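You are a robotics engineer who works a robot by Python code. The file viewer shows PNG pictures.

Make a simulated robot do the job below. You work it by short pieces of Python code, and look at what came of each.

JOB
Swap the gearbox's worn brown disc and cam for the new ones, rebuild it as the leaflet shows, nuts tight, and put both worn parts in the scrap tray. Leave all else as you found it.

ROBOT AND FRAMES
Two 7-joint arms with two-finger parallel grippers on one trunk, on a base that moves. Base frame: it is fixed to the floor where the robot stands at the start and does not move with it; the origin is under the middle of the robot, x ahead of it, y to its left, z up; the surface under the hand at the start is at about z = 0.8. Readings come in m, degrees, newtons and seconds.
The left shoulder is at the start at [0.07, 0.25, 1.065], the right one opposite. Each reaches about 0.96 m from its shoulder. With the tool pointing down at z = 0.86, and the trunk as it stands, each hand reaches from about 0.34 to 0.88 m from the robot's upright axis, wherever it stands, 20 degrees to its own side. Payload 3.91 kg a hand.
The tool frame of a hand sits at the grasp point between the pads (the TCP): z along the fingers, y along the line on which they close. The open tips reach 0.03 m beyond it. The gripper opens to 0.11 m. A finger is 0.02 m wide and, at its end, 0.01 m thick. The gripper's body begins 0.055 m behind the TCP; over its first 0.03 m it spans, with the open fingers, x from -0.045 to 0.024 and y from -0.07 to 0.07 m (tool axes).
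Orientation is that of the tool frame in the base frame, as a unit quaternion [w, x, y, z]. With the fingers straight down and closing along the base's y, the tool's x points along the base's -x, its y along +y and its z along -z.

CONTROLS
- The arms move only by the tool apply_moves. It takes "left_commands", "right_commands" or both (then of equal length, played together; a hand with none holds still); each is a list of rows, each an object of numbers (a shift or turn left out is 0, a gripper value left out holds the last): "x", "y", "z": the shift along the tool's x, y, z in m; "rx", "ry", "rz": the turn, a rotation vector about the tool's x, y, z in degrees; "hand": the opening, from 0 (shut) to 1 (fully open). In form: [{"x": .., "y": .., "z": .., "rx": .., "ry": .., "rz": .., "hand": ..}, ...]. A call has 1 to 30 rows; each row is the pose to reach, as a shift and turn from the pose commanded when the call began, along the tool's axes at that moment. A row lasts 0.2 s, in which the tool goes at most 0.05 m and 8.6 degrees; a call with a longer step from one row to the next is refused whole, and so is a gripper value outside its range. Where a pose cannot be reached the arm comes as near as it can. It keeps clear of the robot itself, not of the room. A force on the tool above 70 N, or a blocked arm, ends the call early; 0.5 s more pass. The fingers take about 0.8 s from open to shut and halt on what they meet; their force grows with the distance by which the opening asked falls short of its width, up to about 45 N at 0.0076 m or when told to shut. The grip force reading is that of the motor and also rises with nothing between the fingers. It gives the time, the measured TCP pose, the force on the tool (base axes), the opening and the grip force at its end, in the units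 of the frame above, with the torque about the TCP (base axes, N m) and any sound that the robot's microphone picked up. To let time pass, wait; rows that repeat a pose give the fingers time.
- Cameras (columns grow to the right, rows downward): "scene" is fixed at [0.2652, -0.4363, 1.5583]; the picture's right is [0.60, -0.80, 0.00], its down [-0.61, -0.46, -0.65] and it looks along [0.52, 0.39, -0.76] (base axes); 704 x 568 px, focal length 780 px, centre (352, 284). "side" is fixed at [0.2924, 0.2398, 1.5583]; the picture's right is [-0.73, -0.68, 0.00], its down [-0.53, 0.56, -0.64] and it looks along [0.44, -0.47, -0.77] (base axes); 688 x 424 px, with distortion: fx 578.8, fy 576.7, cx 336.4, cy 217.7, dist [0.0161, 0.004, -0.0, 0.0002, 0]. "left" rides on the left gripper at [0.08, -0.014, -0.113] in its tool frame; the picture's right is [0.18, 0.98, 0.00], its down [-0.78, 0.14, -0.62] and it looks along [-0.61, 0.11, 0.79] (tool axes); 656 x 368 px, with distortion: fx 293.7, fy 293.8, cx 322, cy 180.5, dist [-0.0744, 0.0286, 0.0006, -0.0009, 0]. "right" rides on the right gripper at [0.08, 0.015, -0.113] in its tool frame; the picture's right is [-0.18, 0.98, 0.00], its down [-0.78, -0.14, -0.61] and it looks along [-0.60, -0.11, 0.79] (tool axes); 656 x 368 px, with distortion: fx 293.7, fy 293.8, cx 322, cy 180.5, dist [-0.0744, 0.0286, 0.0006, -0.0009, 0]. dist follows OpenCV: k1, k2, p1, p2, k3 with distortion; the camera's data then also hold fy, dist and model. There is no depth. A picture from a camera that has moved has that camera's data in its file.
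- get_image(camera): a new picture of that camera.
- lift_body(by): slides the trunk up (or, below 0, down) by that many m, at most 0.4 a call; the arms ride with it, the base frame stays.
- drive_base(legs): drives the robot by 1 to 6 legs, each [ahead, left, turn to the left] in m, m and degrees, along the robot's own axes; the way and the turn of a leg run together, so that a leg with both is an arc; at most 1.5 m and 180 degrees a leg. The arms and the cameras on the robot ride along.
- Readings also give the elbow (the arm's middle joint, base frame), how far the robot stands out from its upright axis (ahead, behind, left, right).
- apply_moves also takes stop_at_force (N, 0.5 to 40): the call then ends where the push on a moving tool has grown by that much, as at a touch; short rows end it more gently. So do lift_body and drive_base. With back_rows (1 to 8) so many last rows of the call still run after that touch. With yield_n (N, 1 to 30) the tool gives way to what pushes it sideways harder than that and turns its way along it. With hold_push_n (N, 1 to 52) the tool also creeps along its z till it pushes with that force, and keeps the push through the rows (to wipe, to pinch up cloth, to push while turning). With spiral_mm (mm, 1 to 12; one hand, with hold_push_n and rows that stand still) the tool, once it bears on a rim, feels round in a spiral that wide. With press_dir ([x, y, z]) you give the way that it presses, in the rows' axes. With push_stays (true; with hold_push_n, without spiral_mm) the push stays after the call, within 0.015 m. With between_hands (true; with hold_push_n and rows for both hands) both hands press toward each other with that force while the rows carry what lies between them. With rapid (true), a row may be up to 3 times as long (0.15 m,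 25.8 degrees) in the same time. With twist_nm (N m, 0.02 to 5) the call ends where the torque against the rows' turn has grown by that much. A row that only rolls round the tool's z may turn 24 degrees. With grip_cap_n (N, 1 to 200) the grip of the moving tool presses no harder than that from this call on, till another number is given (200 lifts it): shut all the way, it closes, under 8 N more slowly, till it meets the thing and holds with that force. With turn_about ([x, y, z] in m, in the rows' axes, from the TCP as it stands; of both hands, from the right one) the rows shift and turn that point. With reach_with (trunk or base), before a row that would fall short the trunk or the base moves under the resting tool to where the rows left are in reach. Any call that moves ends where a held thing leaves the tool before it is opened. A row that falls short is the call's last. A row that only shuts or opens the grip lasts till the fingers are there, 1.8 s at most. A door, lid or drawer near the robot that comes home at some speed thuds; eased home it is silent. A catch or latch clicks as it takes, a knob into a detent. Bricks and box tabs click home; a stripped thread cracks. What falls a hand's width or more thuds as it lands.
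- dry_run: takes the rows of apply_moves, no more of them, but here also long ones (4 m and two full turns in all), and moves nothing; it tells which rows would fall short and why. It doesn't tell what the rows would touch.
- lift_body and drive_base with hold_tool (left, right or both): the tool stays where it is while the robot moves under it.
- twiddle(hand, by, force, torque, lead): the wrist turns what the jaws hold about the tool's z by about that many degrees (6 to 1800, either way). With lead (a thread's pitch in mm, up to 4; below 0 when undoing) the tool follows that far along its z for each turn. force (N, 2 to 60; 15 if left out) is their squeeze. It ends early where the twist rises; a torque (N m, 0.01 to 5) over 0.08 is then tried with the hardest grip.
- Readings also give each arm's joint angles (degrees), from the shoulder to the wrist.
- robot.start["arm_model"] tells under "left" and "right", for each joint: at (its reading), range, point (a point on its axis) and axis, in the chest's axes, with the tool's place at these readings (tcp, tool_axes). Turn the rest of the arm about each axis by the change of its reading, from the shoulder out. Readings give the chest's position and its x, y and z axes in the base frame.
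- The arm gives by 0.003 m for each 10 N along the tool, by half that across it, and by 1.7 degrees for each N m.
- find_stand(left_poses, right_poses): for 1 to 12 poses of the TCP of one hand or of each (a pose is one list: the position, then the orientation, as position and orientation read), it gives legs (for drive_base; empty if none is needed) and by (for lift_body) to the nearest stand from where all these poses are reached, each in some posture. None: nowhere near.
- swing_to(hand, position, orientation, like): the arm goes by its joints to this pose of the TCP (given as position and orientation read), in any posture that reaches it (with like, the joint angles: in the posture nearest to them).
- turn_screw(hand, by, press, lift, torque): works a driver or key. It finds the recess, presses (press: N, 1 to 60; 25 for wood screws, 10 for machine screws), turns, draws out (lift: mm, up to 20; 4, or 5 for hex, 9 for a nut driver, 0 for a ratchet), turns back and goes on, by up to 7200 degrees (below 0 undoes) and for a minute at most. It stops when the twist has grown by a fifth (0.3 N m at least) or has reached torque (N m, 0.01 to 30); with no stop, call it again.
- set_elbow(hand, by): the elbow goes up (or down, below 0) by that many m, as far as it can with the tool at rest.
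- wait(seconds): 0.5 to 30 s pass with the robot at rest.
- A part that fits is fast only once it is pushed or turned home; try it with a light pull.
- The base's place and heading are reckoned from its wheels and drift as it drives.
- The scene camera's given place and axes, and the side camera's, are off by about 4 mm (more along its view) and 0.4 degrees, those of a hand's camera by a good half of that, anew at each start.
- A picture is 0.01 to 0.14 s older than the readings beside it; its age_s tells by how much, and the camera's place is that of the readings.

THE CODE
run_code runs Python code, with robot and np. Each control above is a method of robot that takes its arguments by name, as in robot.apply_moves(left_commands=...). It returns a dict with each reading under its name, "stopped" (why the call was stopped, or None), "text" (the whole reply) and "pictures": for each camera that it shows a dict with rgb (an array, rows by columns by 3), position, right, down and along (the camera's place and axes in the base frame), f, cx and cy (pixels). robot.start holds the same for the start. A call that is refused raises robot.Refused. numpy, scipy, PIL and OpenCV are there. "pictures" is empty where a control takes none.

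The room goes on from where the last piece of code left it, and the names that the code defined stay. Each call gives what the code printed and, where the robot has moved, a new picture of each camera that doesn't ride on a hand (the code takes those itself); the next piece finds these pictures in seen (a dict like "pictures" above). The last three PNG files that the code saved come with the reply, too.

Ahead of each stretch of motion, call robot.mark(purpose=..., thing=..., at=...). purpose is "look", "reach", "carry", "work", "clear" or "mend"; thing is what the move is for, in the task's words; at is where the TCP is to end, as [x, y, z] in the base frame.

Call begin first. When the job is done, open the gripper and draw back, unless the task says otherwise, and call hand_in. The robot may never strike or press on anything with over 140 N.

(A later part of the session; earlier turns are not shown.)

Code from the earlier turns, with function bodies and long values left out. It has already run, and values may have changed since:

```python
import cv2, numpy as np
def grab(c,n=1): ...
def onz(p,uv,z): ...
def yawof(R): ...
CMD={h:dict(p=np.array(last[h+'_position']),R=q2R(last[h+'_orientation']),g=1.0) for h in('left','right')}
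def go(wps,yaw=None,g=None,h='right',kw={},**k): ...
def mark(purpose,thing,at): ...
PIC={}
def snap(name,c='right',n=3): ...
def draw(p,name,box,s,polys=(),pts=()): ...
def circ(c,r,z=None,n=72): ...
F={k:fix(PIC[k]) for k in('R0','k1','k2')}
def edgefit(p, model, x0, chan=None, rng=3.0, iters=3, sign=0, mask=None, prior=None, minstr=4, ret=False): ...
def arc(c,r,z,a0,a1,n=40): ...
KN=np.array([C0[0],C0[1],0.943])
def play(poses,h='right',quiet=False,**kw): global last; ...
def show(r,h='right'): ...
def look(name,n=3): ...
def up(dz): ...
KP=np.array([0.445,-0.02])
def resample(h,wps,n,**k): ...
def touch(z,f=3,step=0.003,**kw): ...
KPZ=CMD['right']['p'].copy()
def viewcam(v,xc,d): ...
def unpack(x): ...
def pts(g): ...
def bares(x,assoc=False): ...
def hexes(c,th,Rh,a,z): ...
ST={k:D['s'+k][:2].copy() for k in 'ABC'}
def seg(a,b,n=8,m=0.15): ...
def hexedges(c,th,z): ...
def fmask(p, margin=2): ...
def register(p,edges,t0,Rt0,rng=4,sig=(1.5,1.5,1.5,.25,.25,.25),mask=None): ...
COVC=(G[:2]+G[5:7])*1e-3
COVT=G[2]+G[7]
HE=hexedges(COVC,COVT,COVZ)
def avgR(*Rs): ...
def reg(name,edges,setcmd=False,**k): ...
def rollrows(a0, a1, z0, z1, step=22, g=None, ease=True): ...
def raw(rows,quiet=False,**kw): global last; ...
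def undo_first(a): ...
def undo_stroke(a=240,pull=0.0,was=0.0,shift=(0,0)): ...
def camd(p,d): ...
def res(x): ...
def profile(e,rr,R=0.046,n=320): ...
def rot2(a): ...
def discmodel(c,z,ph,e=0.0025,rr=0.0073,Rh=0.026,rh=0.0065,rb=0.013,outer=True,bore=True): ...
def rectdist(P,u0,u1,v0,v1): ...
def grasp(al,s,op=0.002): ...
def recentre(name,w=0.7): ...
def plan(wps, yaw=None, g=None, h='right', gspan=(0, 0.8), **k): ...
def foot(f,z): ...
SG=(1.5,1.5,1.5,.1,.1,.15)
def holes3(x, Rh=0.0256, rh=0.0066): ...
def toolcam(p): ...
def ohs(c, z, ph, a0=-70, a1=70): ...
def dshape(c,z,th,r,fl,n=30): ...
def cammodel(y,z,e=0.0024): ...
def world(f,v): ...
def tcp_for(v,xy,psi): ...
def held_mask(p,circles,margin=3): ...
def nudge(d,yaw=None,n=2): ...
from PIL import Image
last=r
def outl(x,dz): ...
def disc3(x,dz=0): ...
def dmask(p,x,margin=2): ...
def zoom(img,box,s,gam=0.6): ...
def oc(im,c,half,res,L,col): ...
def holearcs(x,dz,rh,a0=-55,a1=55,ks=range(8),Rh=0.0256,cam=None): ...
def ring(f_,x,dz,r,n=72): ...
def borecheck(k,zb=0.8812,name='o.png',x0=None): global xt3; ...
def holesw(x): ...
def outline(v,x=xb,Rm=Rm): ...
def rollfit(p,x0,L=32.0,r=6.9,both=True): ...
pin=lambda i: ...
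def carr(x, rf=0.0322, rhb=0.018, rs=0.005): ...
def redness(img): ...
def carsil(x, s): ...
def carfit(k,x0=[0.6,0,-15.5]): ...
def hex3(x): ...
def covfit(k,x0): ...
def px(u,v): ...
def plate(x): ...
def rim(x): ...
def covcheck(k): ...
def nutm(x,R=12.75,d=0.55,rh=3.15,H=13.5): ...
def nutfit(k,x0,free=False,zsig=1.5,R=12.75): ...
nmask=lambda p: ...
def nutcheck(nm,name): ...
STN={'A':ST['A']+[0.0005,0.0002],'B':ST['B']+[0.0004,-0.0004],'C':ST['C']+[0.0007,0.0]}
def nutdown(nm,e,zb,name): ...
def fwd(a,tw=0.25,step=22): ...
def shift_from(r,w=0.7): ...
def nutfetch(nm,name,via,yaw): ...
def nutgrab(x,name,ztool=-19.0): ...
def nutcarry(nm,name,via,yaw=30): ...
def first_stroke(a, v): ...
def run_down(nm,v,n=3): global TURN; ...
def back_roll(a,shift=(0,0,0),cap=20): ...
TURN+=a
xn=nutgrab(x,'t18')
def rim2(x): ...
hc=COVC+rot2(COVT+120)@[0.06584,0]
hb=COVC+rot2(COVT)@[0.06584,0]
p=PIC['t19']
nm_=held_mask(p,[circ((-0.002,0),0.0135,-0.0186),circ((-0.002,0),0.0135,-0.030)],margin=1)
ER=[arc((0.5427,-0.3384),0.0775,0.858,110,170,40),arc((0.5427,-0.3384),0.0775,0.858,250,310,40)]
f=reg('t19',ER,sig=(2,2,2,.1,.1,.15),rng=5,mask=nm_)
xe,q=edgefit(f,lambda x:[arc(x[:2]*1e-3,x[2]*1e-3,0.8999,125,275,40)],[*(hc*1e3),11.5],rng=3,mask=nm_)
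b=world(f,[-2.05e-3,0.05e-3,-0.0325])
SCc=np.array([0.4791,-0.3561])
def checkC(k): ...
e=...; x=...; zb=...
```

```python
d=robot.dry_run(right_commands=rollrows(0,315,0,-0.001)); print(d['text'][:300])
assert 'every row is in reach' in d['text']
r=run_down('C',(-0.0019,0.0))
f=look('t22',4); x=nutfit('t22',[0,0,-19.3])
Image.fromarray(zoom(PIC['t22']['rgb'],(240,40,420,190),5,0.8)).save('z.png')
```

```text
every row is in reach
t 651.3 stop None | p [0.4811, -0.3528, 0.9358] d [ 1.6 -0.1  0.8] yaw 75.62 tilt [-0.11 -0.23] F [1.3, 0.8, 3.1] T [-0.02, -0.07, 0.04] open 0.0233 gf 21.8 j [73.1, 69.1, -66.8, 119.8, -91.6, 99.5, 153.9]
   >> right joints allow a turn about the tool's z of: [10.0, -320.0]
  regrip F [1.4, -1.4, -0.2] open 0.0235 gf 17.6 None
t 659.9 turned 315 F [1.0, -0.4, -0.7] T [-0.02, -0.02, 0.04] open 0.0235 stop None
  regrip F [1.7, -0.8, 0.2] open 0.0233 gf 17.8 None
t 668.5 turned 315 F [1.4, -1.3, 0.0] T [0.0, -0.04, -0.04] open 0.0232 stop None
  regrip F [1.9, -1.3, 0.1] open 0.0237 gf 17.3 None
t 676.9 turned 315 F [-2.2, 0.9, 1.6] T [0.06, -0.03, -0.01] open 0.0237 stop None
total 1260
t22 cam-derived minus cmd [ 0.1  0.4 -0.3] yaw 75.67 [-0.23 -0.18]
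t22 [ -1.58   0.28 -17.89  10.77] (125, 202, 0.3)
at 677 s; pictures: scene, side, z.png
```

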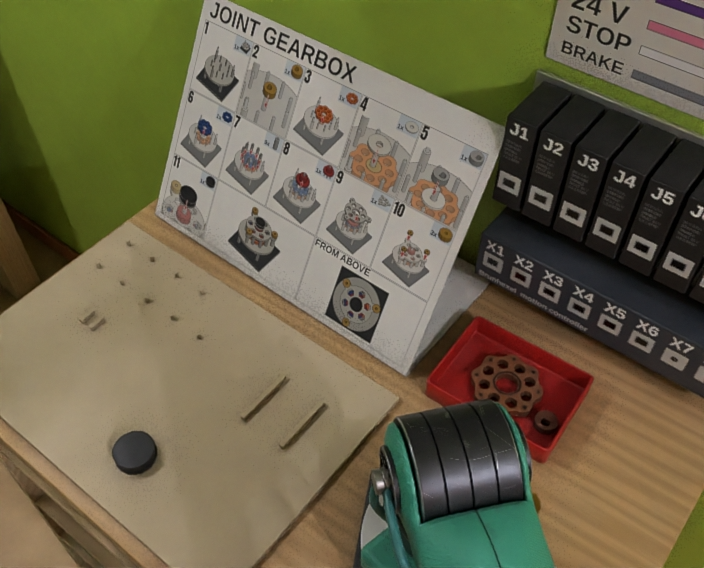

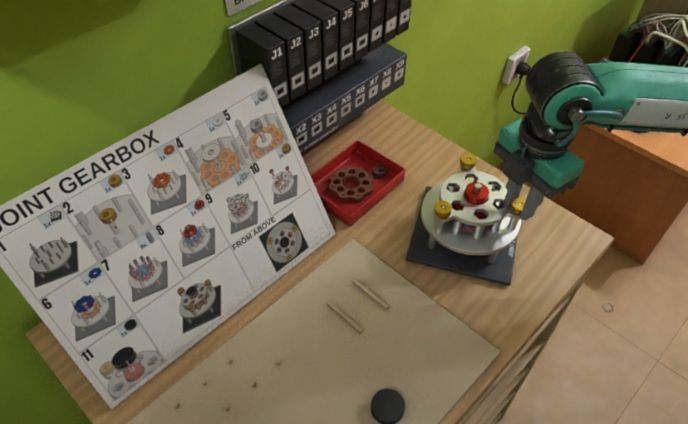

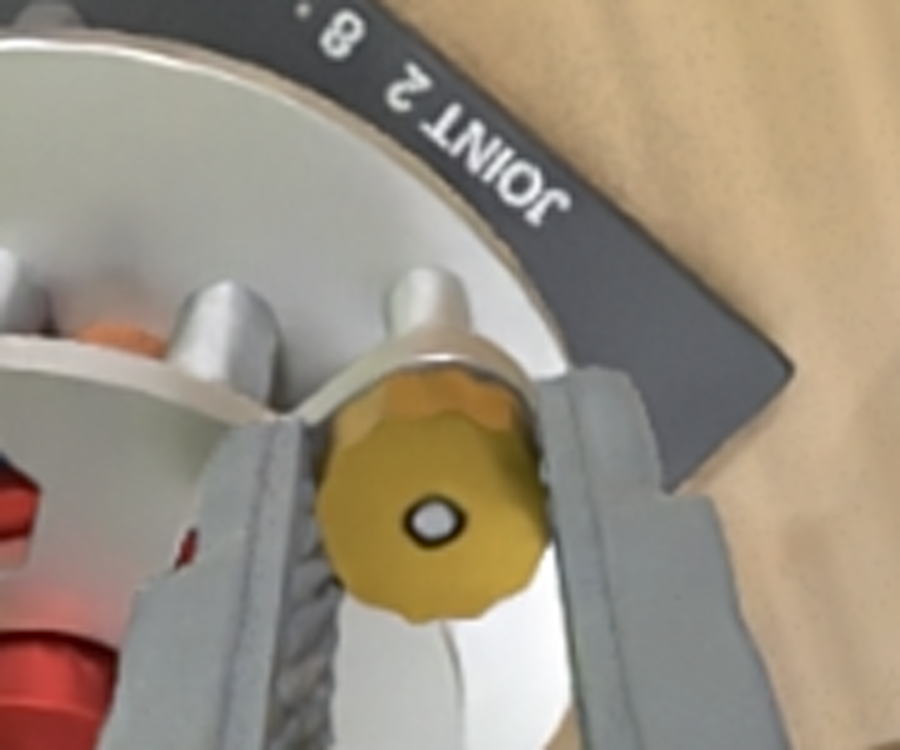

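```python
ex=np.r_[rot2(yawof(CMD['right']['R']))@np.array([-0.0005,0.0]),0.0005]
rb=back_roll(315,shift_from(last)+ex,cap=45); print('  regrip F',rb['right_force'],rb['right_ft_torque'],'open',rb['right_opening'],'gf',rb['right_grip_force'],'j',rb['right_joint angles'])
r,a=fwd(315,tw=0.3,step=13); TURN+=a
print('total',TURN); show(r)
if r['stopped'] and a<292:
    r=raw([dict(rz=v) for v in (3,7,11,15,18,20)],twist_nm=0.7)
f=look('t23',4); x=nutfit('t23',[0,0,-19.3])
Image.fromarray(zoom(PIC['t23']['rgb'],(240,40,420,190),5,0.8)).save('z.png')
```

```text
regrip F [1.2, -0.9, -0.1] [-0.02, 0.0, 0.02] open 0.0231 gf 44.7 j [71.1, 69.3, -65.0, 120.0, -92.2, 99.5, -161.6]
t 687.6 turned 271 F [1.1, -1.5, 0.0] T [-0.01, -0.02, -0.14] open 0.0231 stop stopped in row 23 (right hand): the torque grew by the amount asked; the commanded pose is now the measured one
total 1530.976461276006
t 687.6 stop stopped in row 23 (right hand): the torque grew by the amount asked; the commanded pose is now the measured one | p [0.4787, -0.3552, 0.9316] d [-0.3 -0.2 -2. ] yaw 119.17 tilt [0.16 0.04] F [1.1, -1.5, 0.0] T [-0.01, -0.02, -0.14] open 0.0231 gf 45.3 j [73.3, 69.6, -67.1, 120.1, -91.6, 98.9, 110.0]
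   >> right joints allow a turn about the tool's z of: [60.0, -280.0] / stopped in row 23 (right hand): the torque grew by the amount asked; the commanded pose is now the measured one
t 689.8 stop None | p [0.4787, -0.3551, 0.9316] d [-0.3 -0.1 -2. ] yaw 100.23 tilt [ 0.01 -0.16] F [-0.6, -2.6, 0.6] T [-0.06, 0.01, 0.33] open 0.0231 gf 45.0 j [72.8, 69.3, -66.6, 120.0, -91.8, 99.3, 129.0]
   >> right joints allow a turn about the tool's z of: [40.0, -300.0]
t23 cam-derived minus cmd [0.7 0.2 0.3] yaw 100.33 [-0.07 -0.31]
t23 [ -0.15   0.22 -19.17  -3.56] (127, 202, 0.31)
at 690 s; pictures: scene, side, z.png
```

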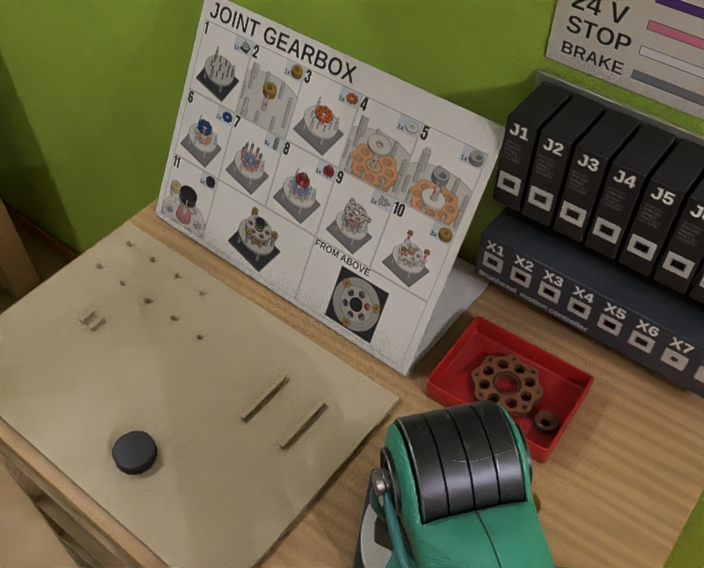

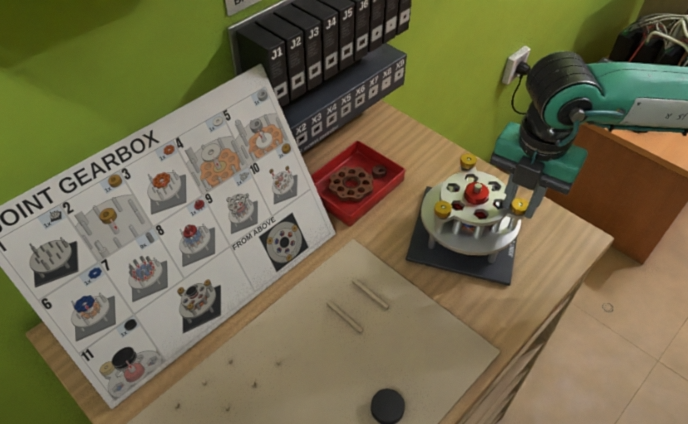

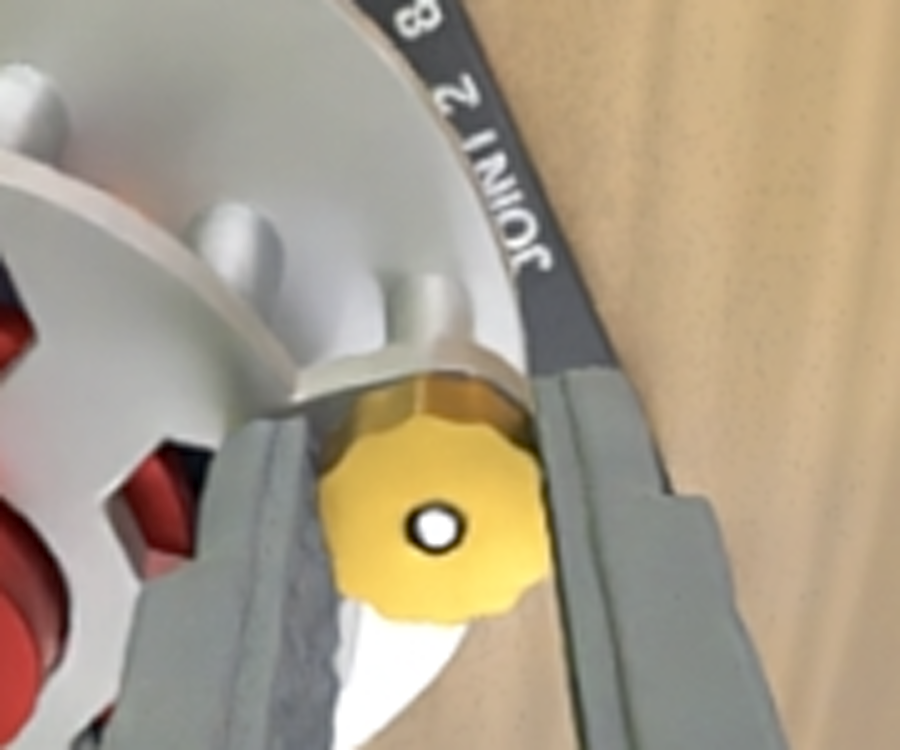

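```python
p0=CMD['right']['p'].copy()
mark('clear','thumb nut',p0+[0,0,0.03]); raw([dict(hand=0.33)],quiet=True)
mark('reach','black knob',[0.445,-0.02,0.8386])
go([p0+[0,0,0.03],[0.47,-0.27,0.965],[0.448,-0.06,0.92],[0.445,-0.022,0.888],[0.445,-0.0205,0.858]],yaw=-90,astep=8.4,g=0.53,gspan=(0.3,1))
f=look('k6',4)
for k in ('k1','k2','k3','k4','k5'): print(k,F[k]['tp'],round(yawof(F[k]['tR']),2),F[k]['open'])
print(KN,KP,KPZ)
A=np.hstack([zoom(PIC[k]['rgb'],(250,50,410,210),3,0.55) for k in ('k1','k2','k3')])
B=np.hstack([zoom(PIC[k]['rgb'],(250,50,410,210),3,0.55) for k in ('k4','k5','k6')])
Image.fromarray(np.vstack([A,B])).save('z.png')
```

```text
t 696.8 stop None | p [0.4424, -0.0203, 0.8574] d [-2.6  0.2 -0.6] yaw -89.35 tilt [ 0.   -0.16] F [-0.2, 0.0, 1.0] T [-0.03, 0.04, 0.03] open 0.0581 gf 0.1 j [79.2, 23.6, -87.2, 117.0, -99.7, 93.1, 2.3]
   >> right joints allow a turn about the tool's z of: [170.0, -170.0]
k6 cam-derived minus cmd [-2.2 -0.4  0.5] yaw -89.25 [ 0.15 -0.07]
k1 [ 0.5054 -0.3519  1.0027] -2.81 0.11
k2 [ 0.5399 -0.3363  0.9737] 0.13 0.0657
k3 [ 0.5421 -0.3384  0.943 ] 0.0 0.0425
k4 [ 0.5421 -0.3384  0.973 ] 0.0 0.0425
k5 [ 0.445  -0.02    0.8386] 0.0 0.0425
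[ 0.5421 -0.3384  0.943 ] [ 0.445 -0.02 ] [ 0.445  -0.02    0.8386]
at 697 s; pictures: scene, side, z.png
```

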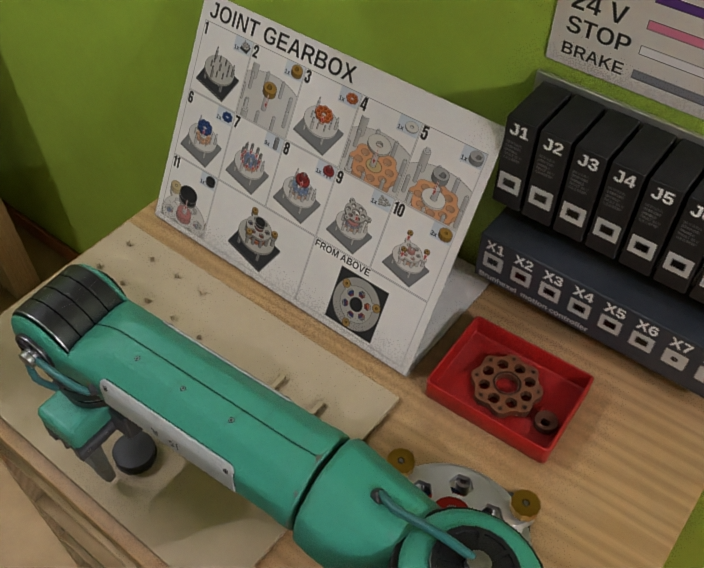

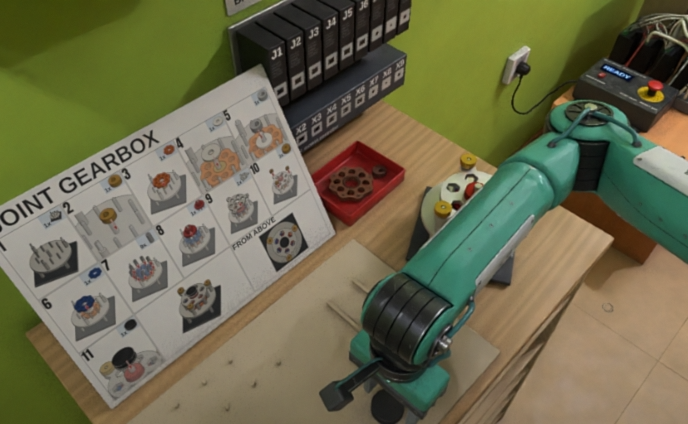

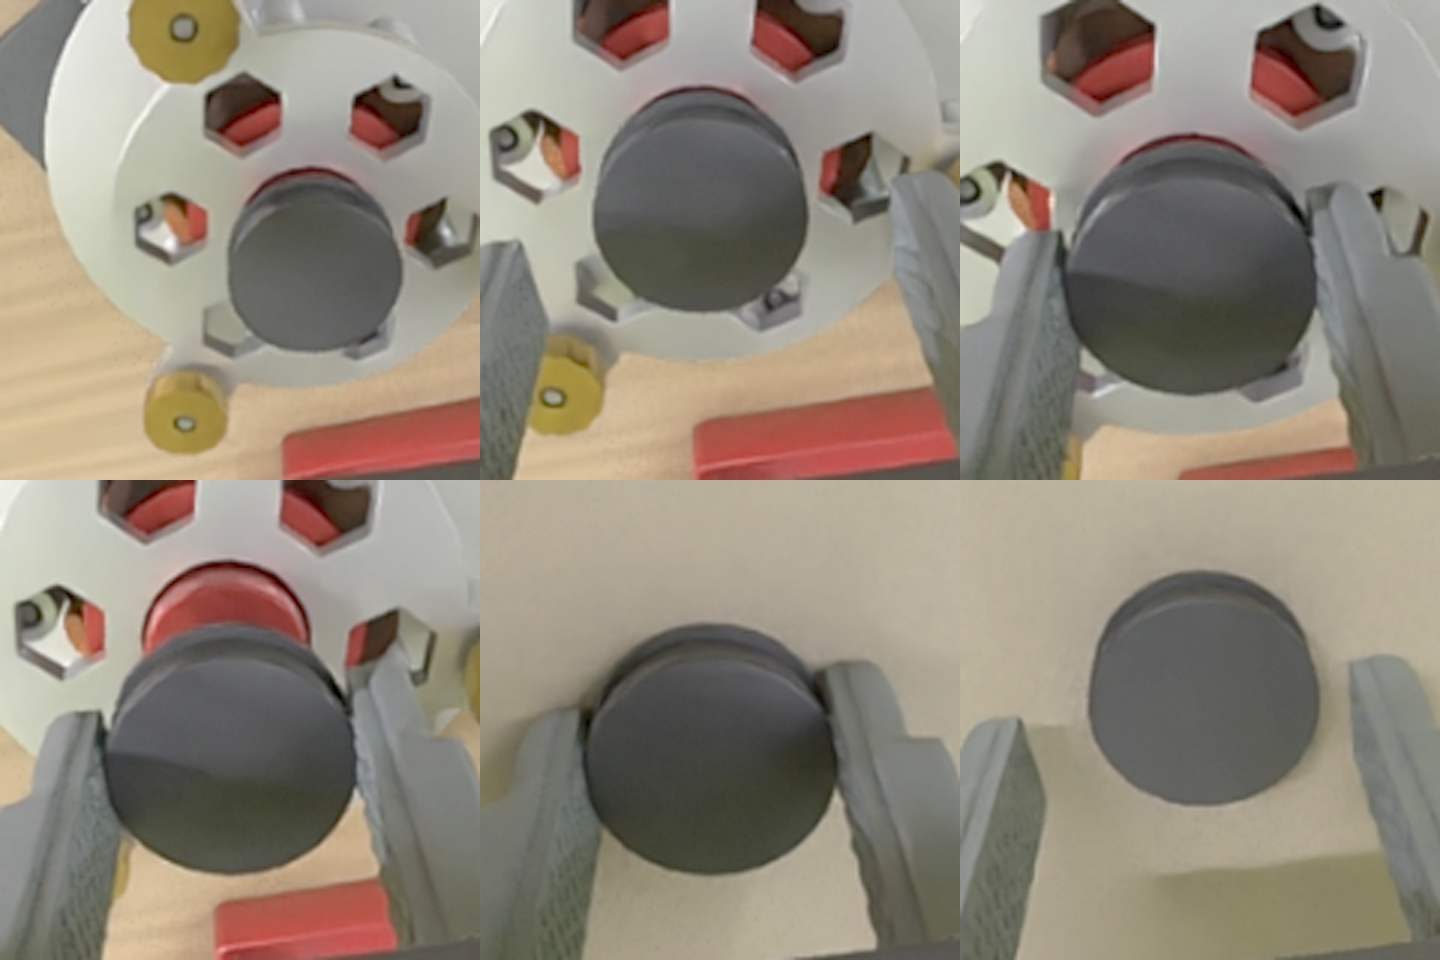

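```python
def knobm(x,R=22.0,H=13.5):
    return [arc(x[:2]*1e-3,R*1e-3,x[2]*1e-3,-110,95,60),arc(x[:2]*1e-3,R*1e-3,(x[2]-H)*1e-3,125,215,30)]
def knobfit(k,x0,zsig=1.0):
    p=PIC[k]; x,q=edgefit(toolcam(p),lambda x:knobm(x,*KNB),x0,rng=5,iters=4,mask=fmask(p),prior=lambda x:np.array([0.5*(x[2]-x0[2])/zsig]),minstr=10); print(k,np.round(x,2),q); return x
for k in ('k2','k3'):
    p=PIC[k]
    if 'cp' not in p: p['cp']=F[k]['tp'].copy(); p['cR']=F[k]['tR'].copy()
    PIC[k+'_']=p; f=reg(k+'_',HE,sig=SG,mask=held_mask(p,[circ((0,0),0.025,-0.017 if k=='k3' else -0.048)]))
    x,q=edgefit(f,lambda x:[arc(x[:2]*1e-3,x[3]*1e-3,x[2]*1e-3,-110,95,60),arc(x[:2]*1e-3,x[3]*1e-3*0.985,x[2]*1e-3,130,215,30)],[542.4,-338.4,925.5,22],rng=3,mask=fmask(p),prior=lambda x:np.array([2*(x[0]-542.5)])); print(k,f['tp'],np.round(x,2),q)
KNB=(22.0,13.5)
for k,z in (('k3',-17.5),('k4',-17.5),('k5',-17.5),('k6',-37.0)):
    p=PIC[k]; x,q=edgefit(toolcam(p),lambda x:knobm(x[:3],22.0,x[3]),[0,0,z,13.5],rng=5,iters=4,mask=fmask(p),minstr=10); print(k,np.round(x,2),q)
x=knobfit('k6',[0,2,-37.5])
draw(toolcam(PIC['k6']),'z.png',(250,50,410,210),5,knobm(x,*KNB))
```

```text
register: dev [ 0.16 -0.62 -0.08 -0.01 -0.01  0.13] (186, 288, 0.1)
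k2_ registered minus cmd [ 0.42  0.   -0.18] yaw 0.13 tilt [ 0.01 -0.01]
k2 [ 0.5405 -0.3363  0.9738] [ 542.5  -338.3   925.81   21.9 ] (88, 90, 0.19)
register: dev [-0.47 -0.83  0.34  0.01 -0.    0.01] (139, 288, 0.1)
k3_ registered minus cmd [-0.42  0.19 -0.01] yaw 0.01 tilt [0.   0.01]
k3 [ 0.5417 -0.3382  0.943 ] [ 542.5  -338.21  925.44   22.01] (59, 90, 0.1)
k3 [  4.61  -0.4  -22.13  22.48] (63, 90, 0.25)
k4 [  2.07  -0.18 -19.14  15.38] (66, 90, 0.11)
k5 [  1.05  -0.11 -17.83  14.17] (67, 90, 0.1)
k6 [ -0.74   2.99 -37.63  14.02] (90, 90, 0.1)
k6 [ -1.     3.02 -37.29] (90, 90, 0.11)
at 697 s; pictures: z.png
```

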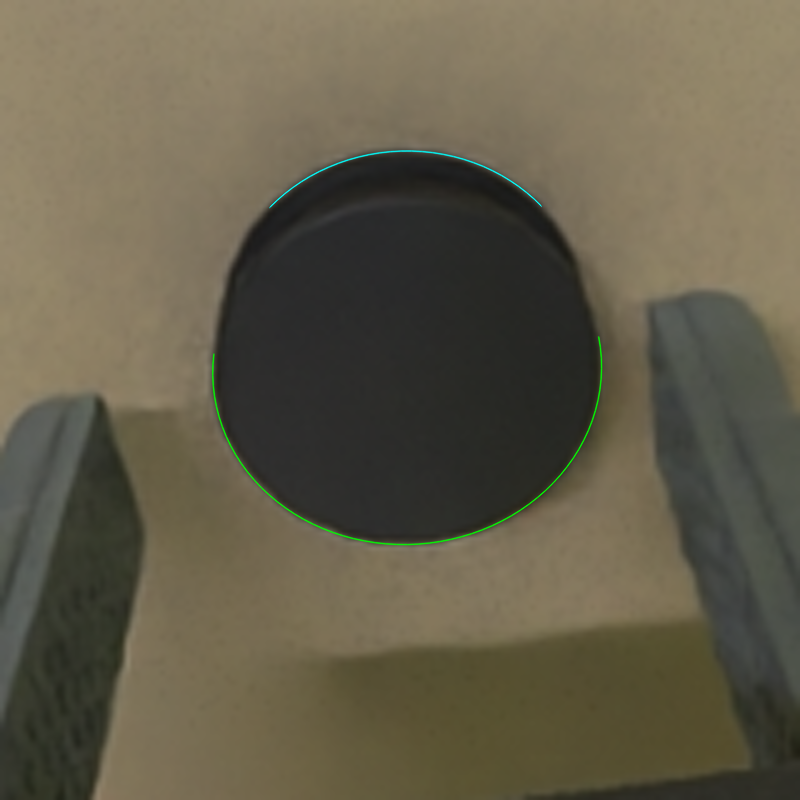

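```python
KNB=(22.0,14.0); x=knobfit('k6',[-0.7,3,-37.6])
c=CMD['right']; tgt=np.r_[c['p'][:2]+rot2(-90)@x[:2]*1e-3,c['p'][2]+(x[2]+18.0)*1e-3]
ps=plan([tgt],step=0.009); r=play(ps+[(ps[-1][0],ps[-1][1],0.0)],grip_cap_n=45)
snap('k7',n=4); xk=knobfit('k7',[0,0,-18.0])
assert 0.041<r['right_opening']<0.045
# the stub's place, from the last free view of it
xs,q=edgefit(F['v16'],lambda x:[arc(x[:2]*1e-3,x[2]*1e-3,0.922,-70,100,30)],[542.8,-338.4,5.5],rng=3); print('stub v16',xs,q)
for k in ('t12','t13','t14'):
    xs,q=edgefit(F[k],lambda x:[circ(x[:2]*1e-3,x[2]*1e-3,0.922,30)],[543.2,-338.4,5.0],rng=3); print('stub',k,xs,q)
STUB=np.array([0.5432,-0.3383]); tx=tcp_for(xk*1e-3,STUB,-90)
mark('carry','black knob',[*tx,0.9435]); p0=CMD['right']['p']
go([p0+[0,0,0.03],[0.465,-0.09,0.935],[0.527,-0.29,0.982],[tx[0],tx[1]+0.002,0.976],[*tx,0.960]])
f=look('k8',4); xk8=knobfit('k8',xk)
km=held_mask(PIC['k8'],[circ(xk[:2]*1e-3,0.0225,-0.018),circ(xk[:2]*1e-3,0.0225,-0.032)])
f=reg('k8',HE,sig=SG,mask=km)
b=world(f,np.r_[xk[:2],xk[2]-14]*1e-3); print('knob bottom',b)
def hubfit(f):
    x,q=edgefit(f,lambda x:[arc(x[:2]*1e-3,0.018,0.9118,40,130,30)],[543.2,-338.3],rng=3,mask=km); print('hub top',x,q); return x
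xh=hubfit(f)
draw(f,'z.png',(230,30,430,210),5,HE+[circ(xh*1e-3,0.018,0.9118),circ(xh*1e-3,0.018,0.8999)])
```

```text
k6 [ -0.75   2.99 -37.63] (90, 90, 0.1)
t 698.7 stop None | p [0.4449, -0.0188, 0.8379] d [-3.1  1.  -0.5] yaw -89.35 tilt [ 0.08 -0.08] F [-0.1, -0.3, 1.7] T [0.0, -0.07, 0.01] open 0.0429 gf 44.8 j [77.7, 23.4, -88.6, 115.9, -102.0, 91.8, 1.6]
   >> right joints allow a turn about the tool's z of: [180.0, -170.0]
k7 [  0.44   0.   -17.97] (67, 90, 0.1)
stub v16 [ 542.3661 -337.8154    5.7504] (30, 30, 0.09)
stub t12 [ 542.9342 -337.5154    4.867 ] (31, 31, 0.17)
stub t13 [ 542.8491 -337.4617    4.7906] (31, 31, 0.1)
stub t14 [ 542.5378 -337.4684    4.9171] (31, 31, 0.1)
t 702.7 stop None | p [0.5441, -0.3361, 0.9589] d [ 0.9  1.8 -1.1] yaw -89.35 tilt [ 0.   -0.16] F [-0.1, -0.1, -0.5] T [0.02, -0.02, 0.0] open 0.0429 gf 45.0 j [83.6, 61.1, -74.5, 109.0, -89.9, 100.4, -43.2]
   >> right joints allow a turn about the tool's z of: [210.0, -120.0]
k8 cam-derived minus cmd [-0.7  0.7 -1.1] yaw -89.38 [-0.05 -0.17]
k8 [ -3.42   0.34 -13.36] (58, 90, 0.43)
register: dev [ 0.54 -0.77  0.64  0.01  0.01  0.52] (158, 288, 0.2)
k8 registered minus cmd [ 0.33 -0.26  0.19] yaw -89.48 tilt [-0.01  0.01]
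knob bottom [ 0.5435 -0.3386  0.9282]
hub top [ 538.8515 -337.2056] (10, 30, 0.38)
at 703 s; pictures: scene, side, z.png
```

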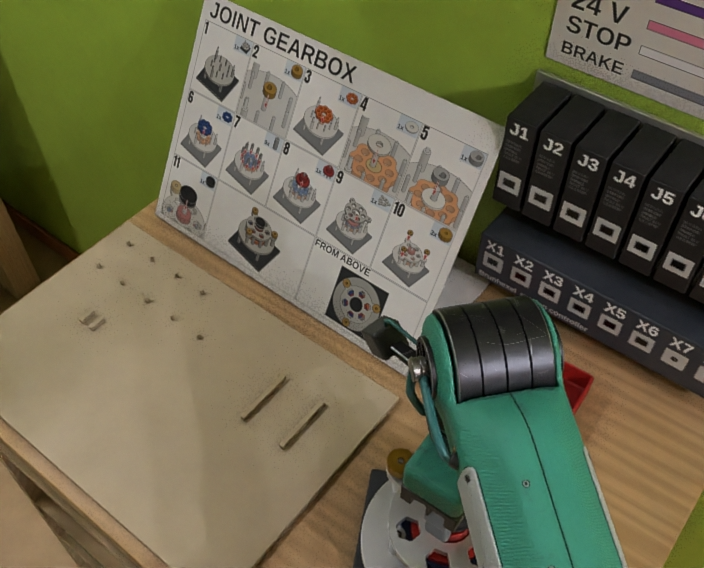

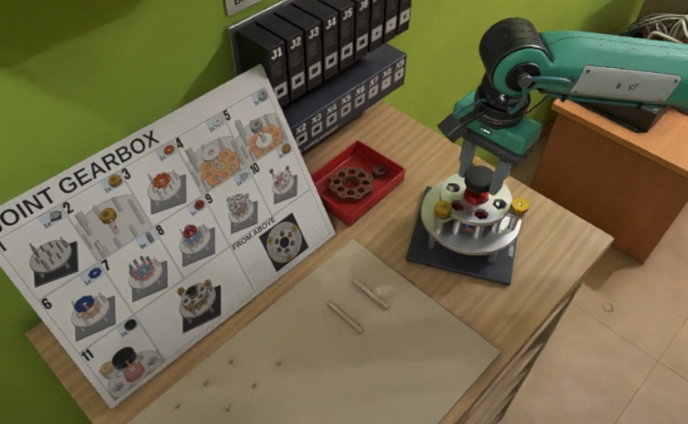

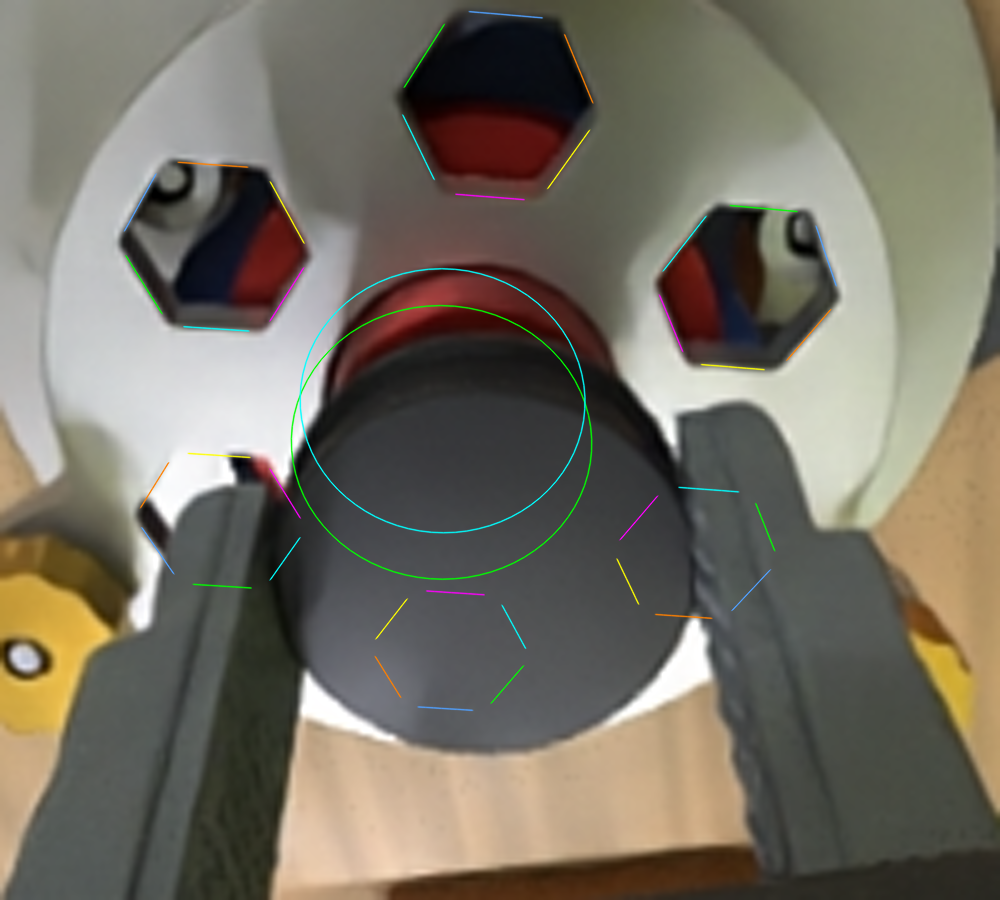

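```python
def knobfar(k):
    p=PIC[k]; x,q=edgefit(toolcam(p),lambda x:[arc(x[:2]*1e-3,0.022,-0.018,-50,35,40)],[0.4,0],rng=2.5,mask=fmask(p),minstr=10); print(k,np.round(x,2),q); return x
a=knobfar('k7'); b_=knobfar('k8'); assert np.linalg.norm(a-b_)<0.8
STUB=np.array([0.5428,-0.3376])
c=CMD['right']; P0=c['p'].copy(); d=STUB-b[:2]+[-0.0002,0.0003]; print(d)
zs=np.linspace(P0[2],0.9415,9)[1:]
r=play([(np.r_[P0[:2]+d,z],c['R'],None) for z in zs],stop_at_force=4); print(CMD['right']['p'])
def knobcheck(k):
    f=look(k,4); knobfar(k); f=reg(k,HE,sig=SG,mask=km); t=world(f,xk*1e-3); print('knob top',np.round(t,4))
    draw(f,'z.png',(230,30,430,210),5,HE); return t
t=knobcheck('k9')
```

```text
k7 [ 0.42 -0.02] (40, 40, 0.1)
k8 [0.4  0.02] (40, 40, 0.2)
[-0.0009  0.0013]
t 705.2 stop stopped in row 8 (right hand): the force on the tool changed by as much as was asked; the commanded pose now lies on the row's line, as far along as the tool got | p [0.5416, -0.3364, 0.9426] d [-0.7  0.2 -0.8] yaw -89.35 tilt [ 0.   -0.16] F [0.1, 0.9, -0.9] T [0.02, -0.04, 0.02] open 0.0429 gf 44.9 j [82.0, 61.4, -75.0, 109.3, -91.2, 98.7, -43.3]
   >> right joints allow a turn about the tool's z of: [210.0, -120.0] / heard: snap / stopped in row 8 (right hand): the force on the tool changed by as much as was asked; the commanded pose now lies on the row's line, as far along as the tool got
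[ 0.5423 -0.3366  0.9434]
k9 cam-derived minus cmd [ 0.5 -1.3 -1.1] yaw -89.36 [-0.06 -0.09]
k9 [ 0.42 -0.41] (38, 40, 0.19)
register: dev [ 1.1  -0.43  0.3   0.02  0.01  0.55] (152, 288, 0.19)
k9 registered minus cmd [ 0.78 -1.11 -0.05] yaw -89.45 tilt [-0.01  0.02]
knob top [ 0.5431 -0.3382  0.9254]
at 705 s; pictures: scene, side, z.png
```

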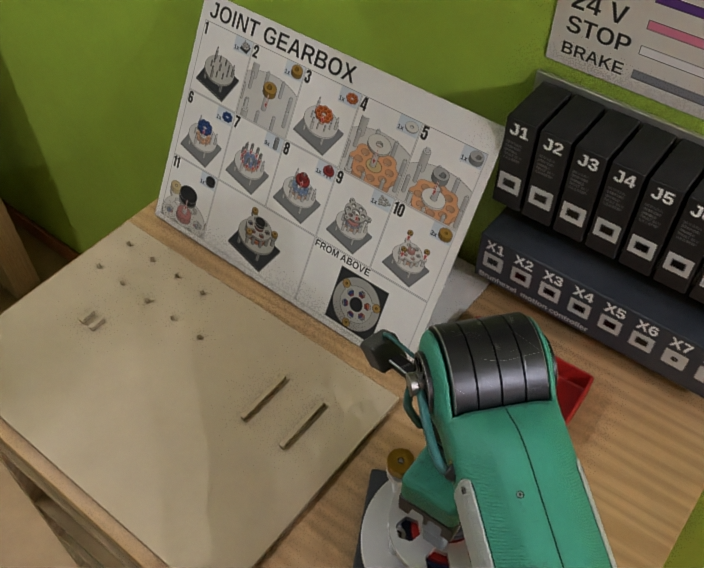

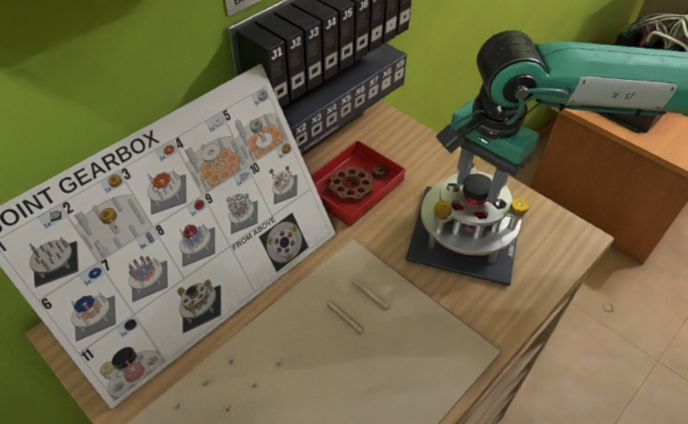

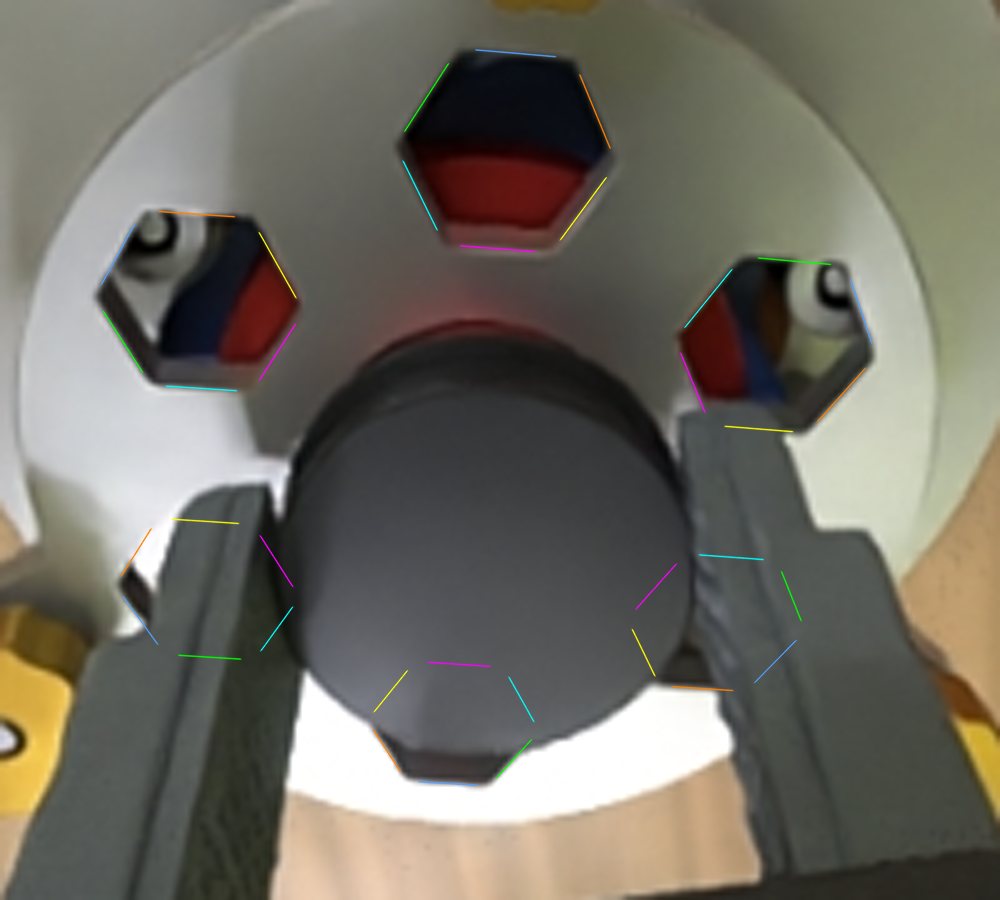

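```python
p0=CMD['right']['p'].copy()
mark('clear','black knob',[0.40,-0.36,1.03])
r=play([(p0,CMD['right']['R'],0.56)],quiet=True); print(r['right_opening'])
go([p0+[0,0,0.03],[0.532,-0.339,1.0]],g=1.0,gspan=(0.6,1),yaw=-80,yspan=(0.5,1))
f=look('e1',6); f=reg('e1',HE,sig=SG)
x,q=edgefit(f,lambda x:[arc(x[:2]*1e-3,0.022,x[2]*1e-3,-80-110,-80+95,60),arc(x[:2]*1e-3,0.022,x[2]*1e-3-0.014,45,135,30)],[542.8,-337.8,925.5],rng=3,mask=fmask(PIC['e1'])); print('knob',x,q)
Image.fromarray(zoom(f['rgb'],(180,0,480,210),4.5,0.8)).save('z.png')
print(robot.start['right_position'])
```

```text
0.0616
t 706.8 stop None | p [0.5322, -0.3382, 0.9972] d [ 0.2  0.8 -2.8] yaw -79.45 tilt [0.23 0.1 ] F [-0.8, -0.7, 0.0] T [0.04, 0.02, 0.02] open 0.1097 gf 0.0 j [86.2, 61.7, -71.7, 110.1, -86.8, 104.2, -52.0]
   >> right joints allow a turn about the tool's z of: [220.0, -120.0]
e1 cam-derived minus cmd [-0.5  1.9 -2.2] yaw -79.44 [0.34 0.24]
register: dev [ 0.94  0.3   0.57  0.07 -0.08  0.35] (245, 288, 0.1)
e1 registered minus cmd [ 0.57  0.9  -0.84] yaw -79.65 tilt [0.08 0.07]
knob [ 543.1793 -338.224   924.3744] (88, 90, 0.1)
[0.427, -0.3899, 0.9469]
at 707 s; pictures: scene, side, z.png
```

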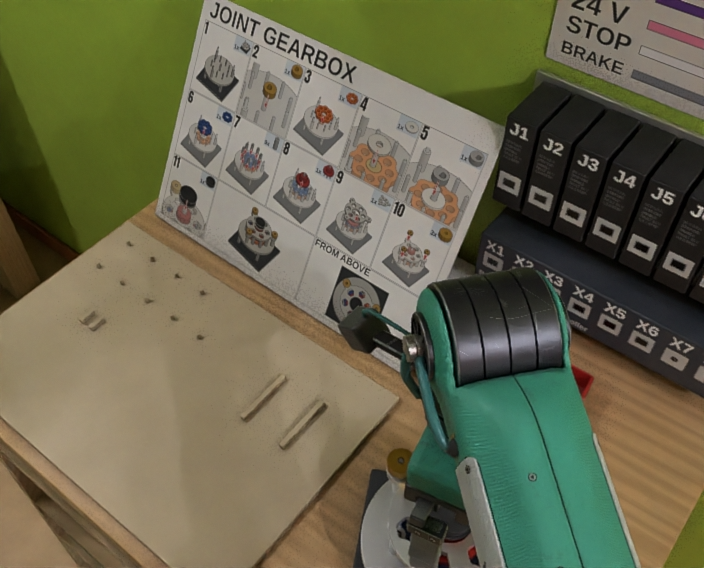

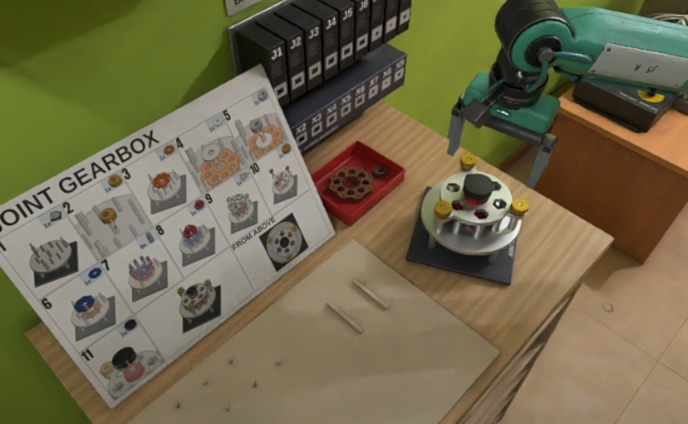

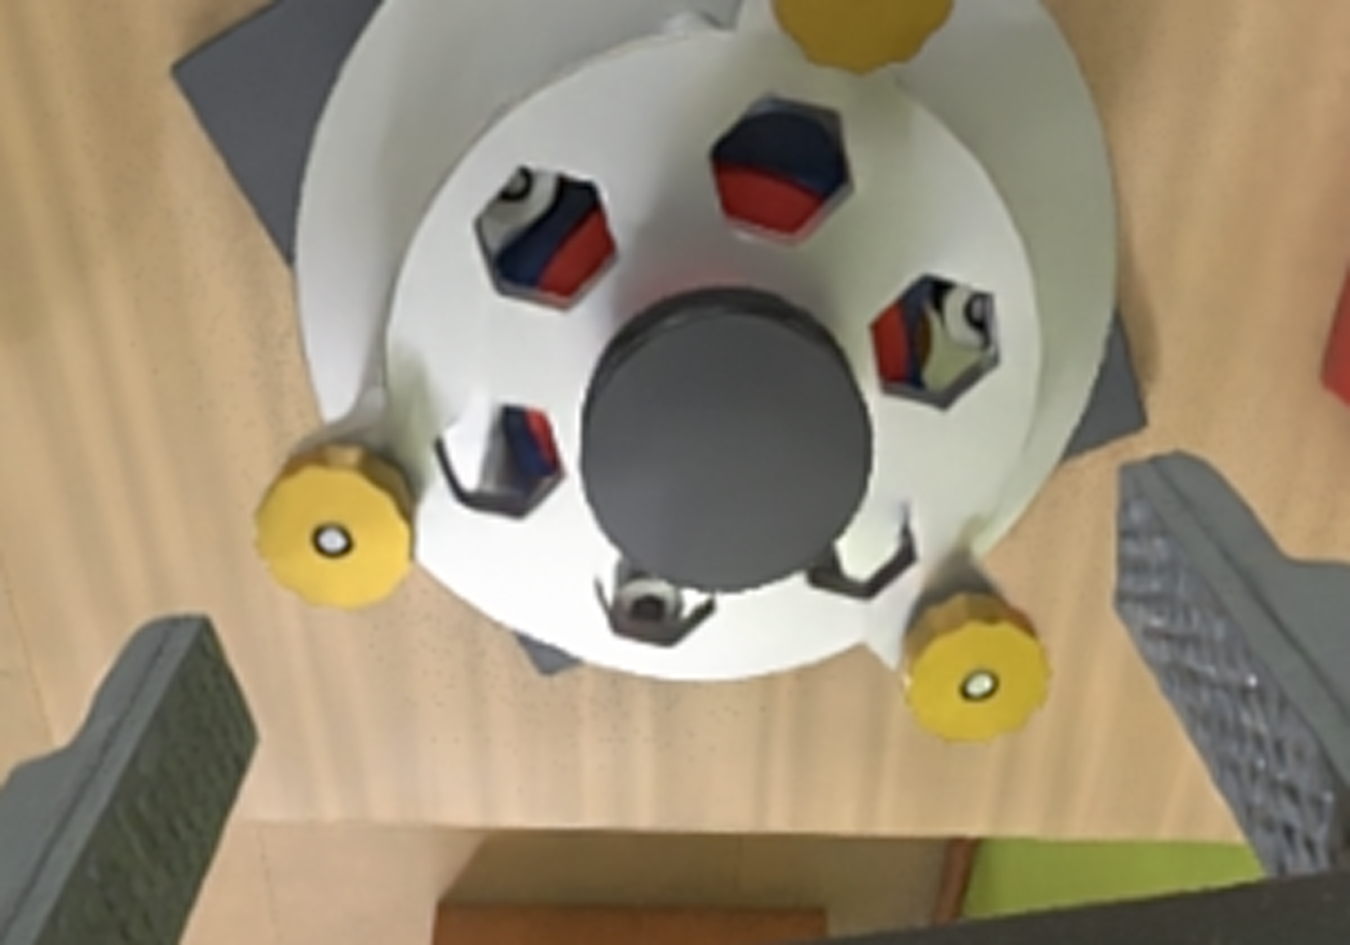

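```python
go([[0.40,-0.36,1.03]],yaw=-60)
sc=grab('scene',4); sd=grab('side',4)
s0=robot.start['pictures']
Image.fromarray(np.hstack([s0['scene']['rgb'],sc['rgb'].astype(np.uint8)])).save('z.png')
Image.fromarray(np.vstack([np.hstack([s0['side']['rgb'],sd['rgb'].astype(np.uint8)]),np.hstack([zoom(s0['side']['rgb'],(305,130,534,300),3.0044,0.8)[:,:688],zoom(sd['rgb'],(305,130,534,300),3.0044,0.8)[:,:688]])])).save('z2.png')
```

```text
t 708.3 stop None | p [0.3997, -0.3611, 1.0281] d [-0.3 -1.1 -1.9] yaw -59.59 tilt [ 0.1  -0.06] F [0.6, 0.9, 0.3] T [-0.04, 0.02, 0.02] open 0.1097 gf 0.0 j [86.9, 77.0, -64.9, 129.7, -76.3, 107.2, -65.8]
   >> right joints allow a turn about the tool's z of: [240.0, -100.0]
at 708 s; pictures: scene, side, z.png, z2.png
```

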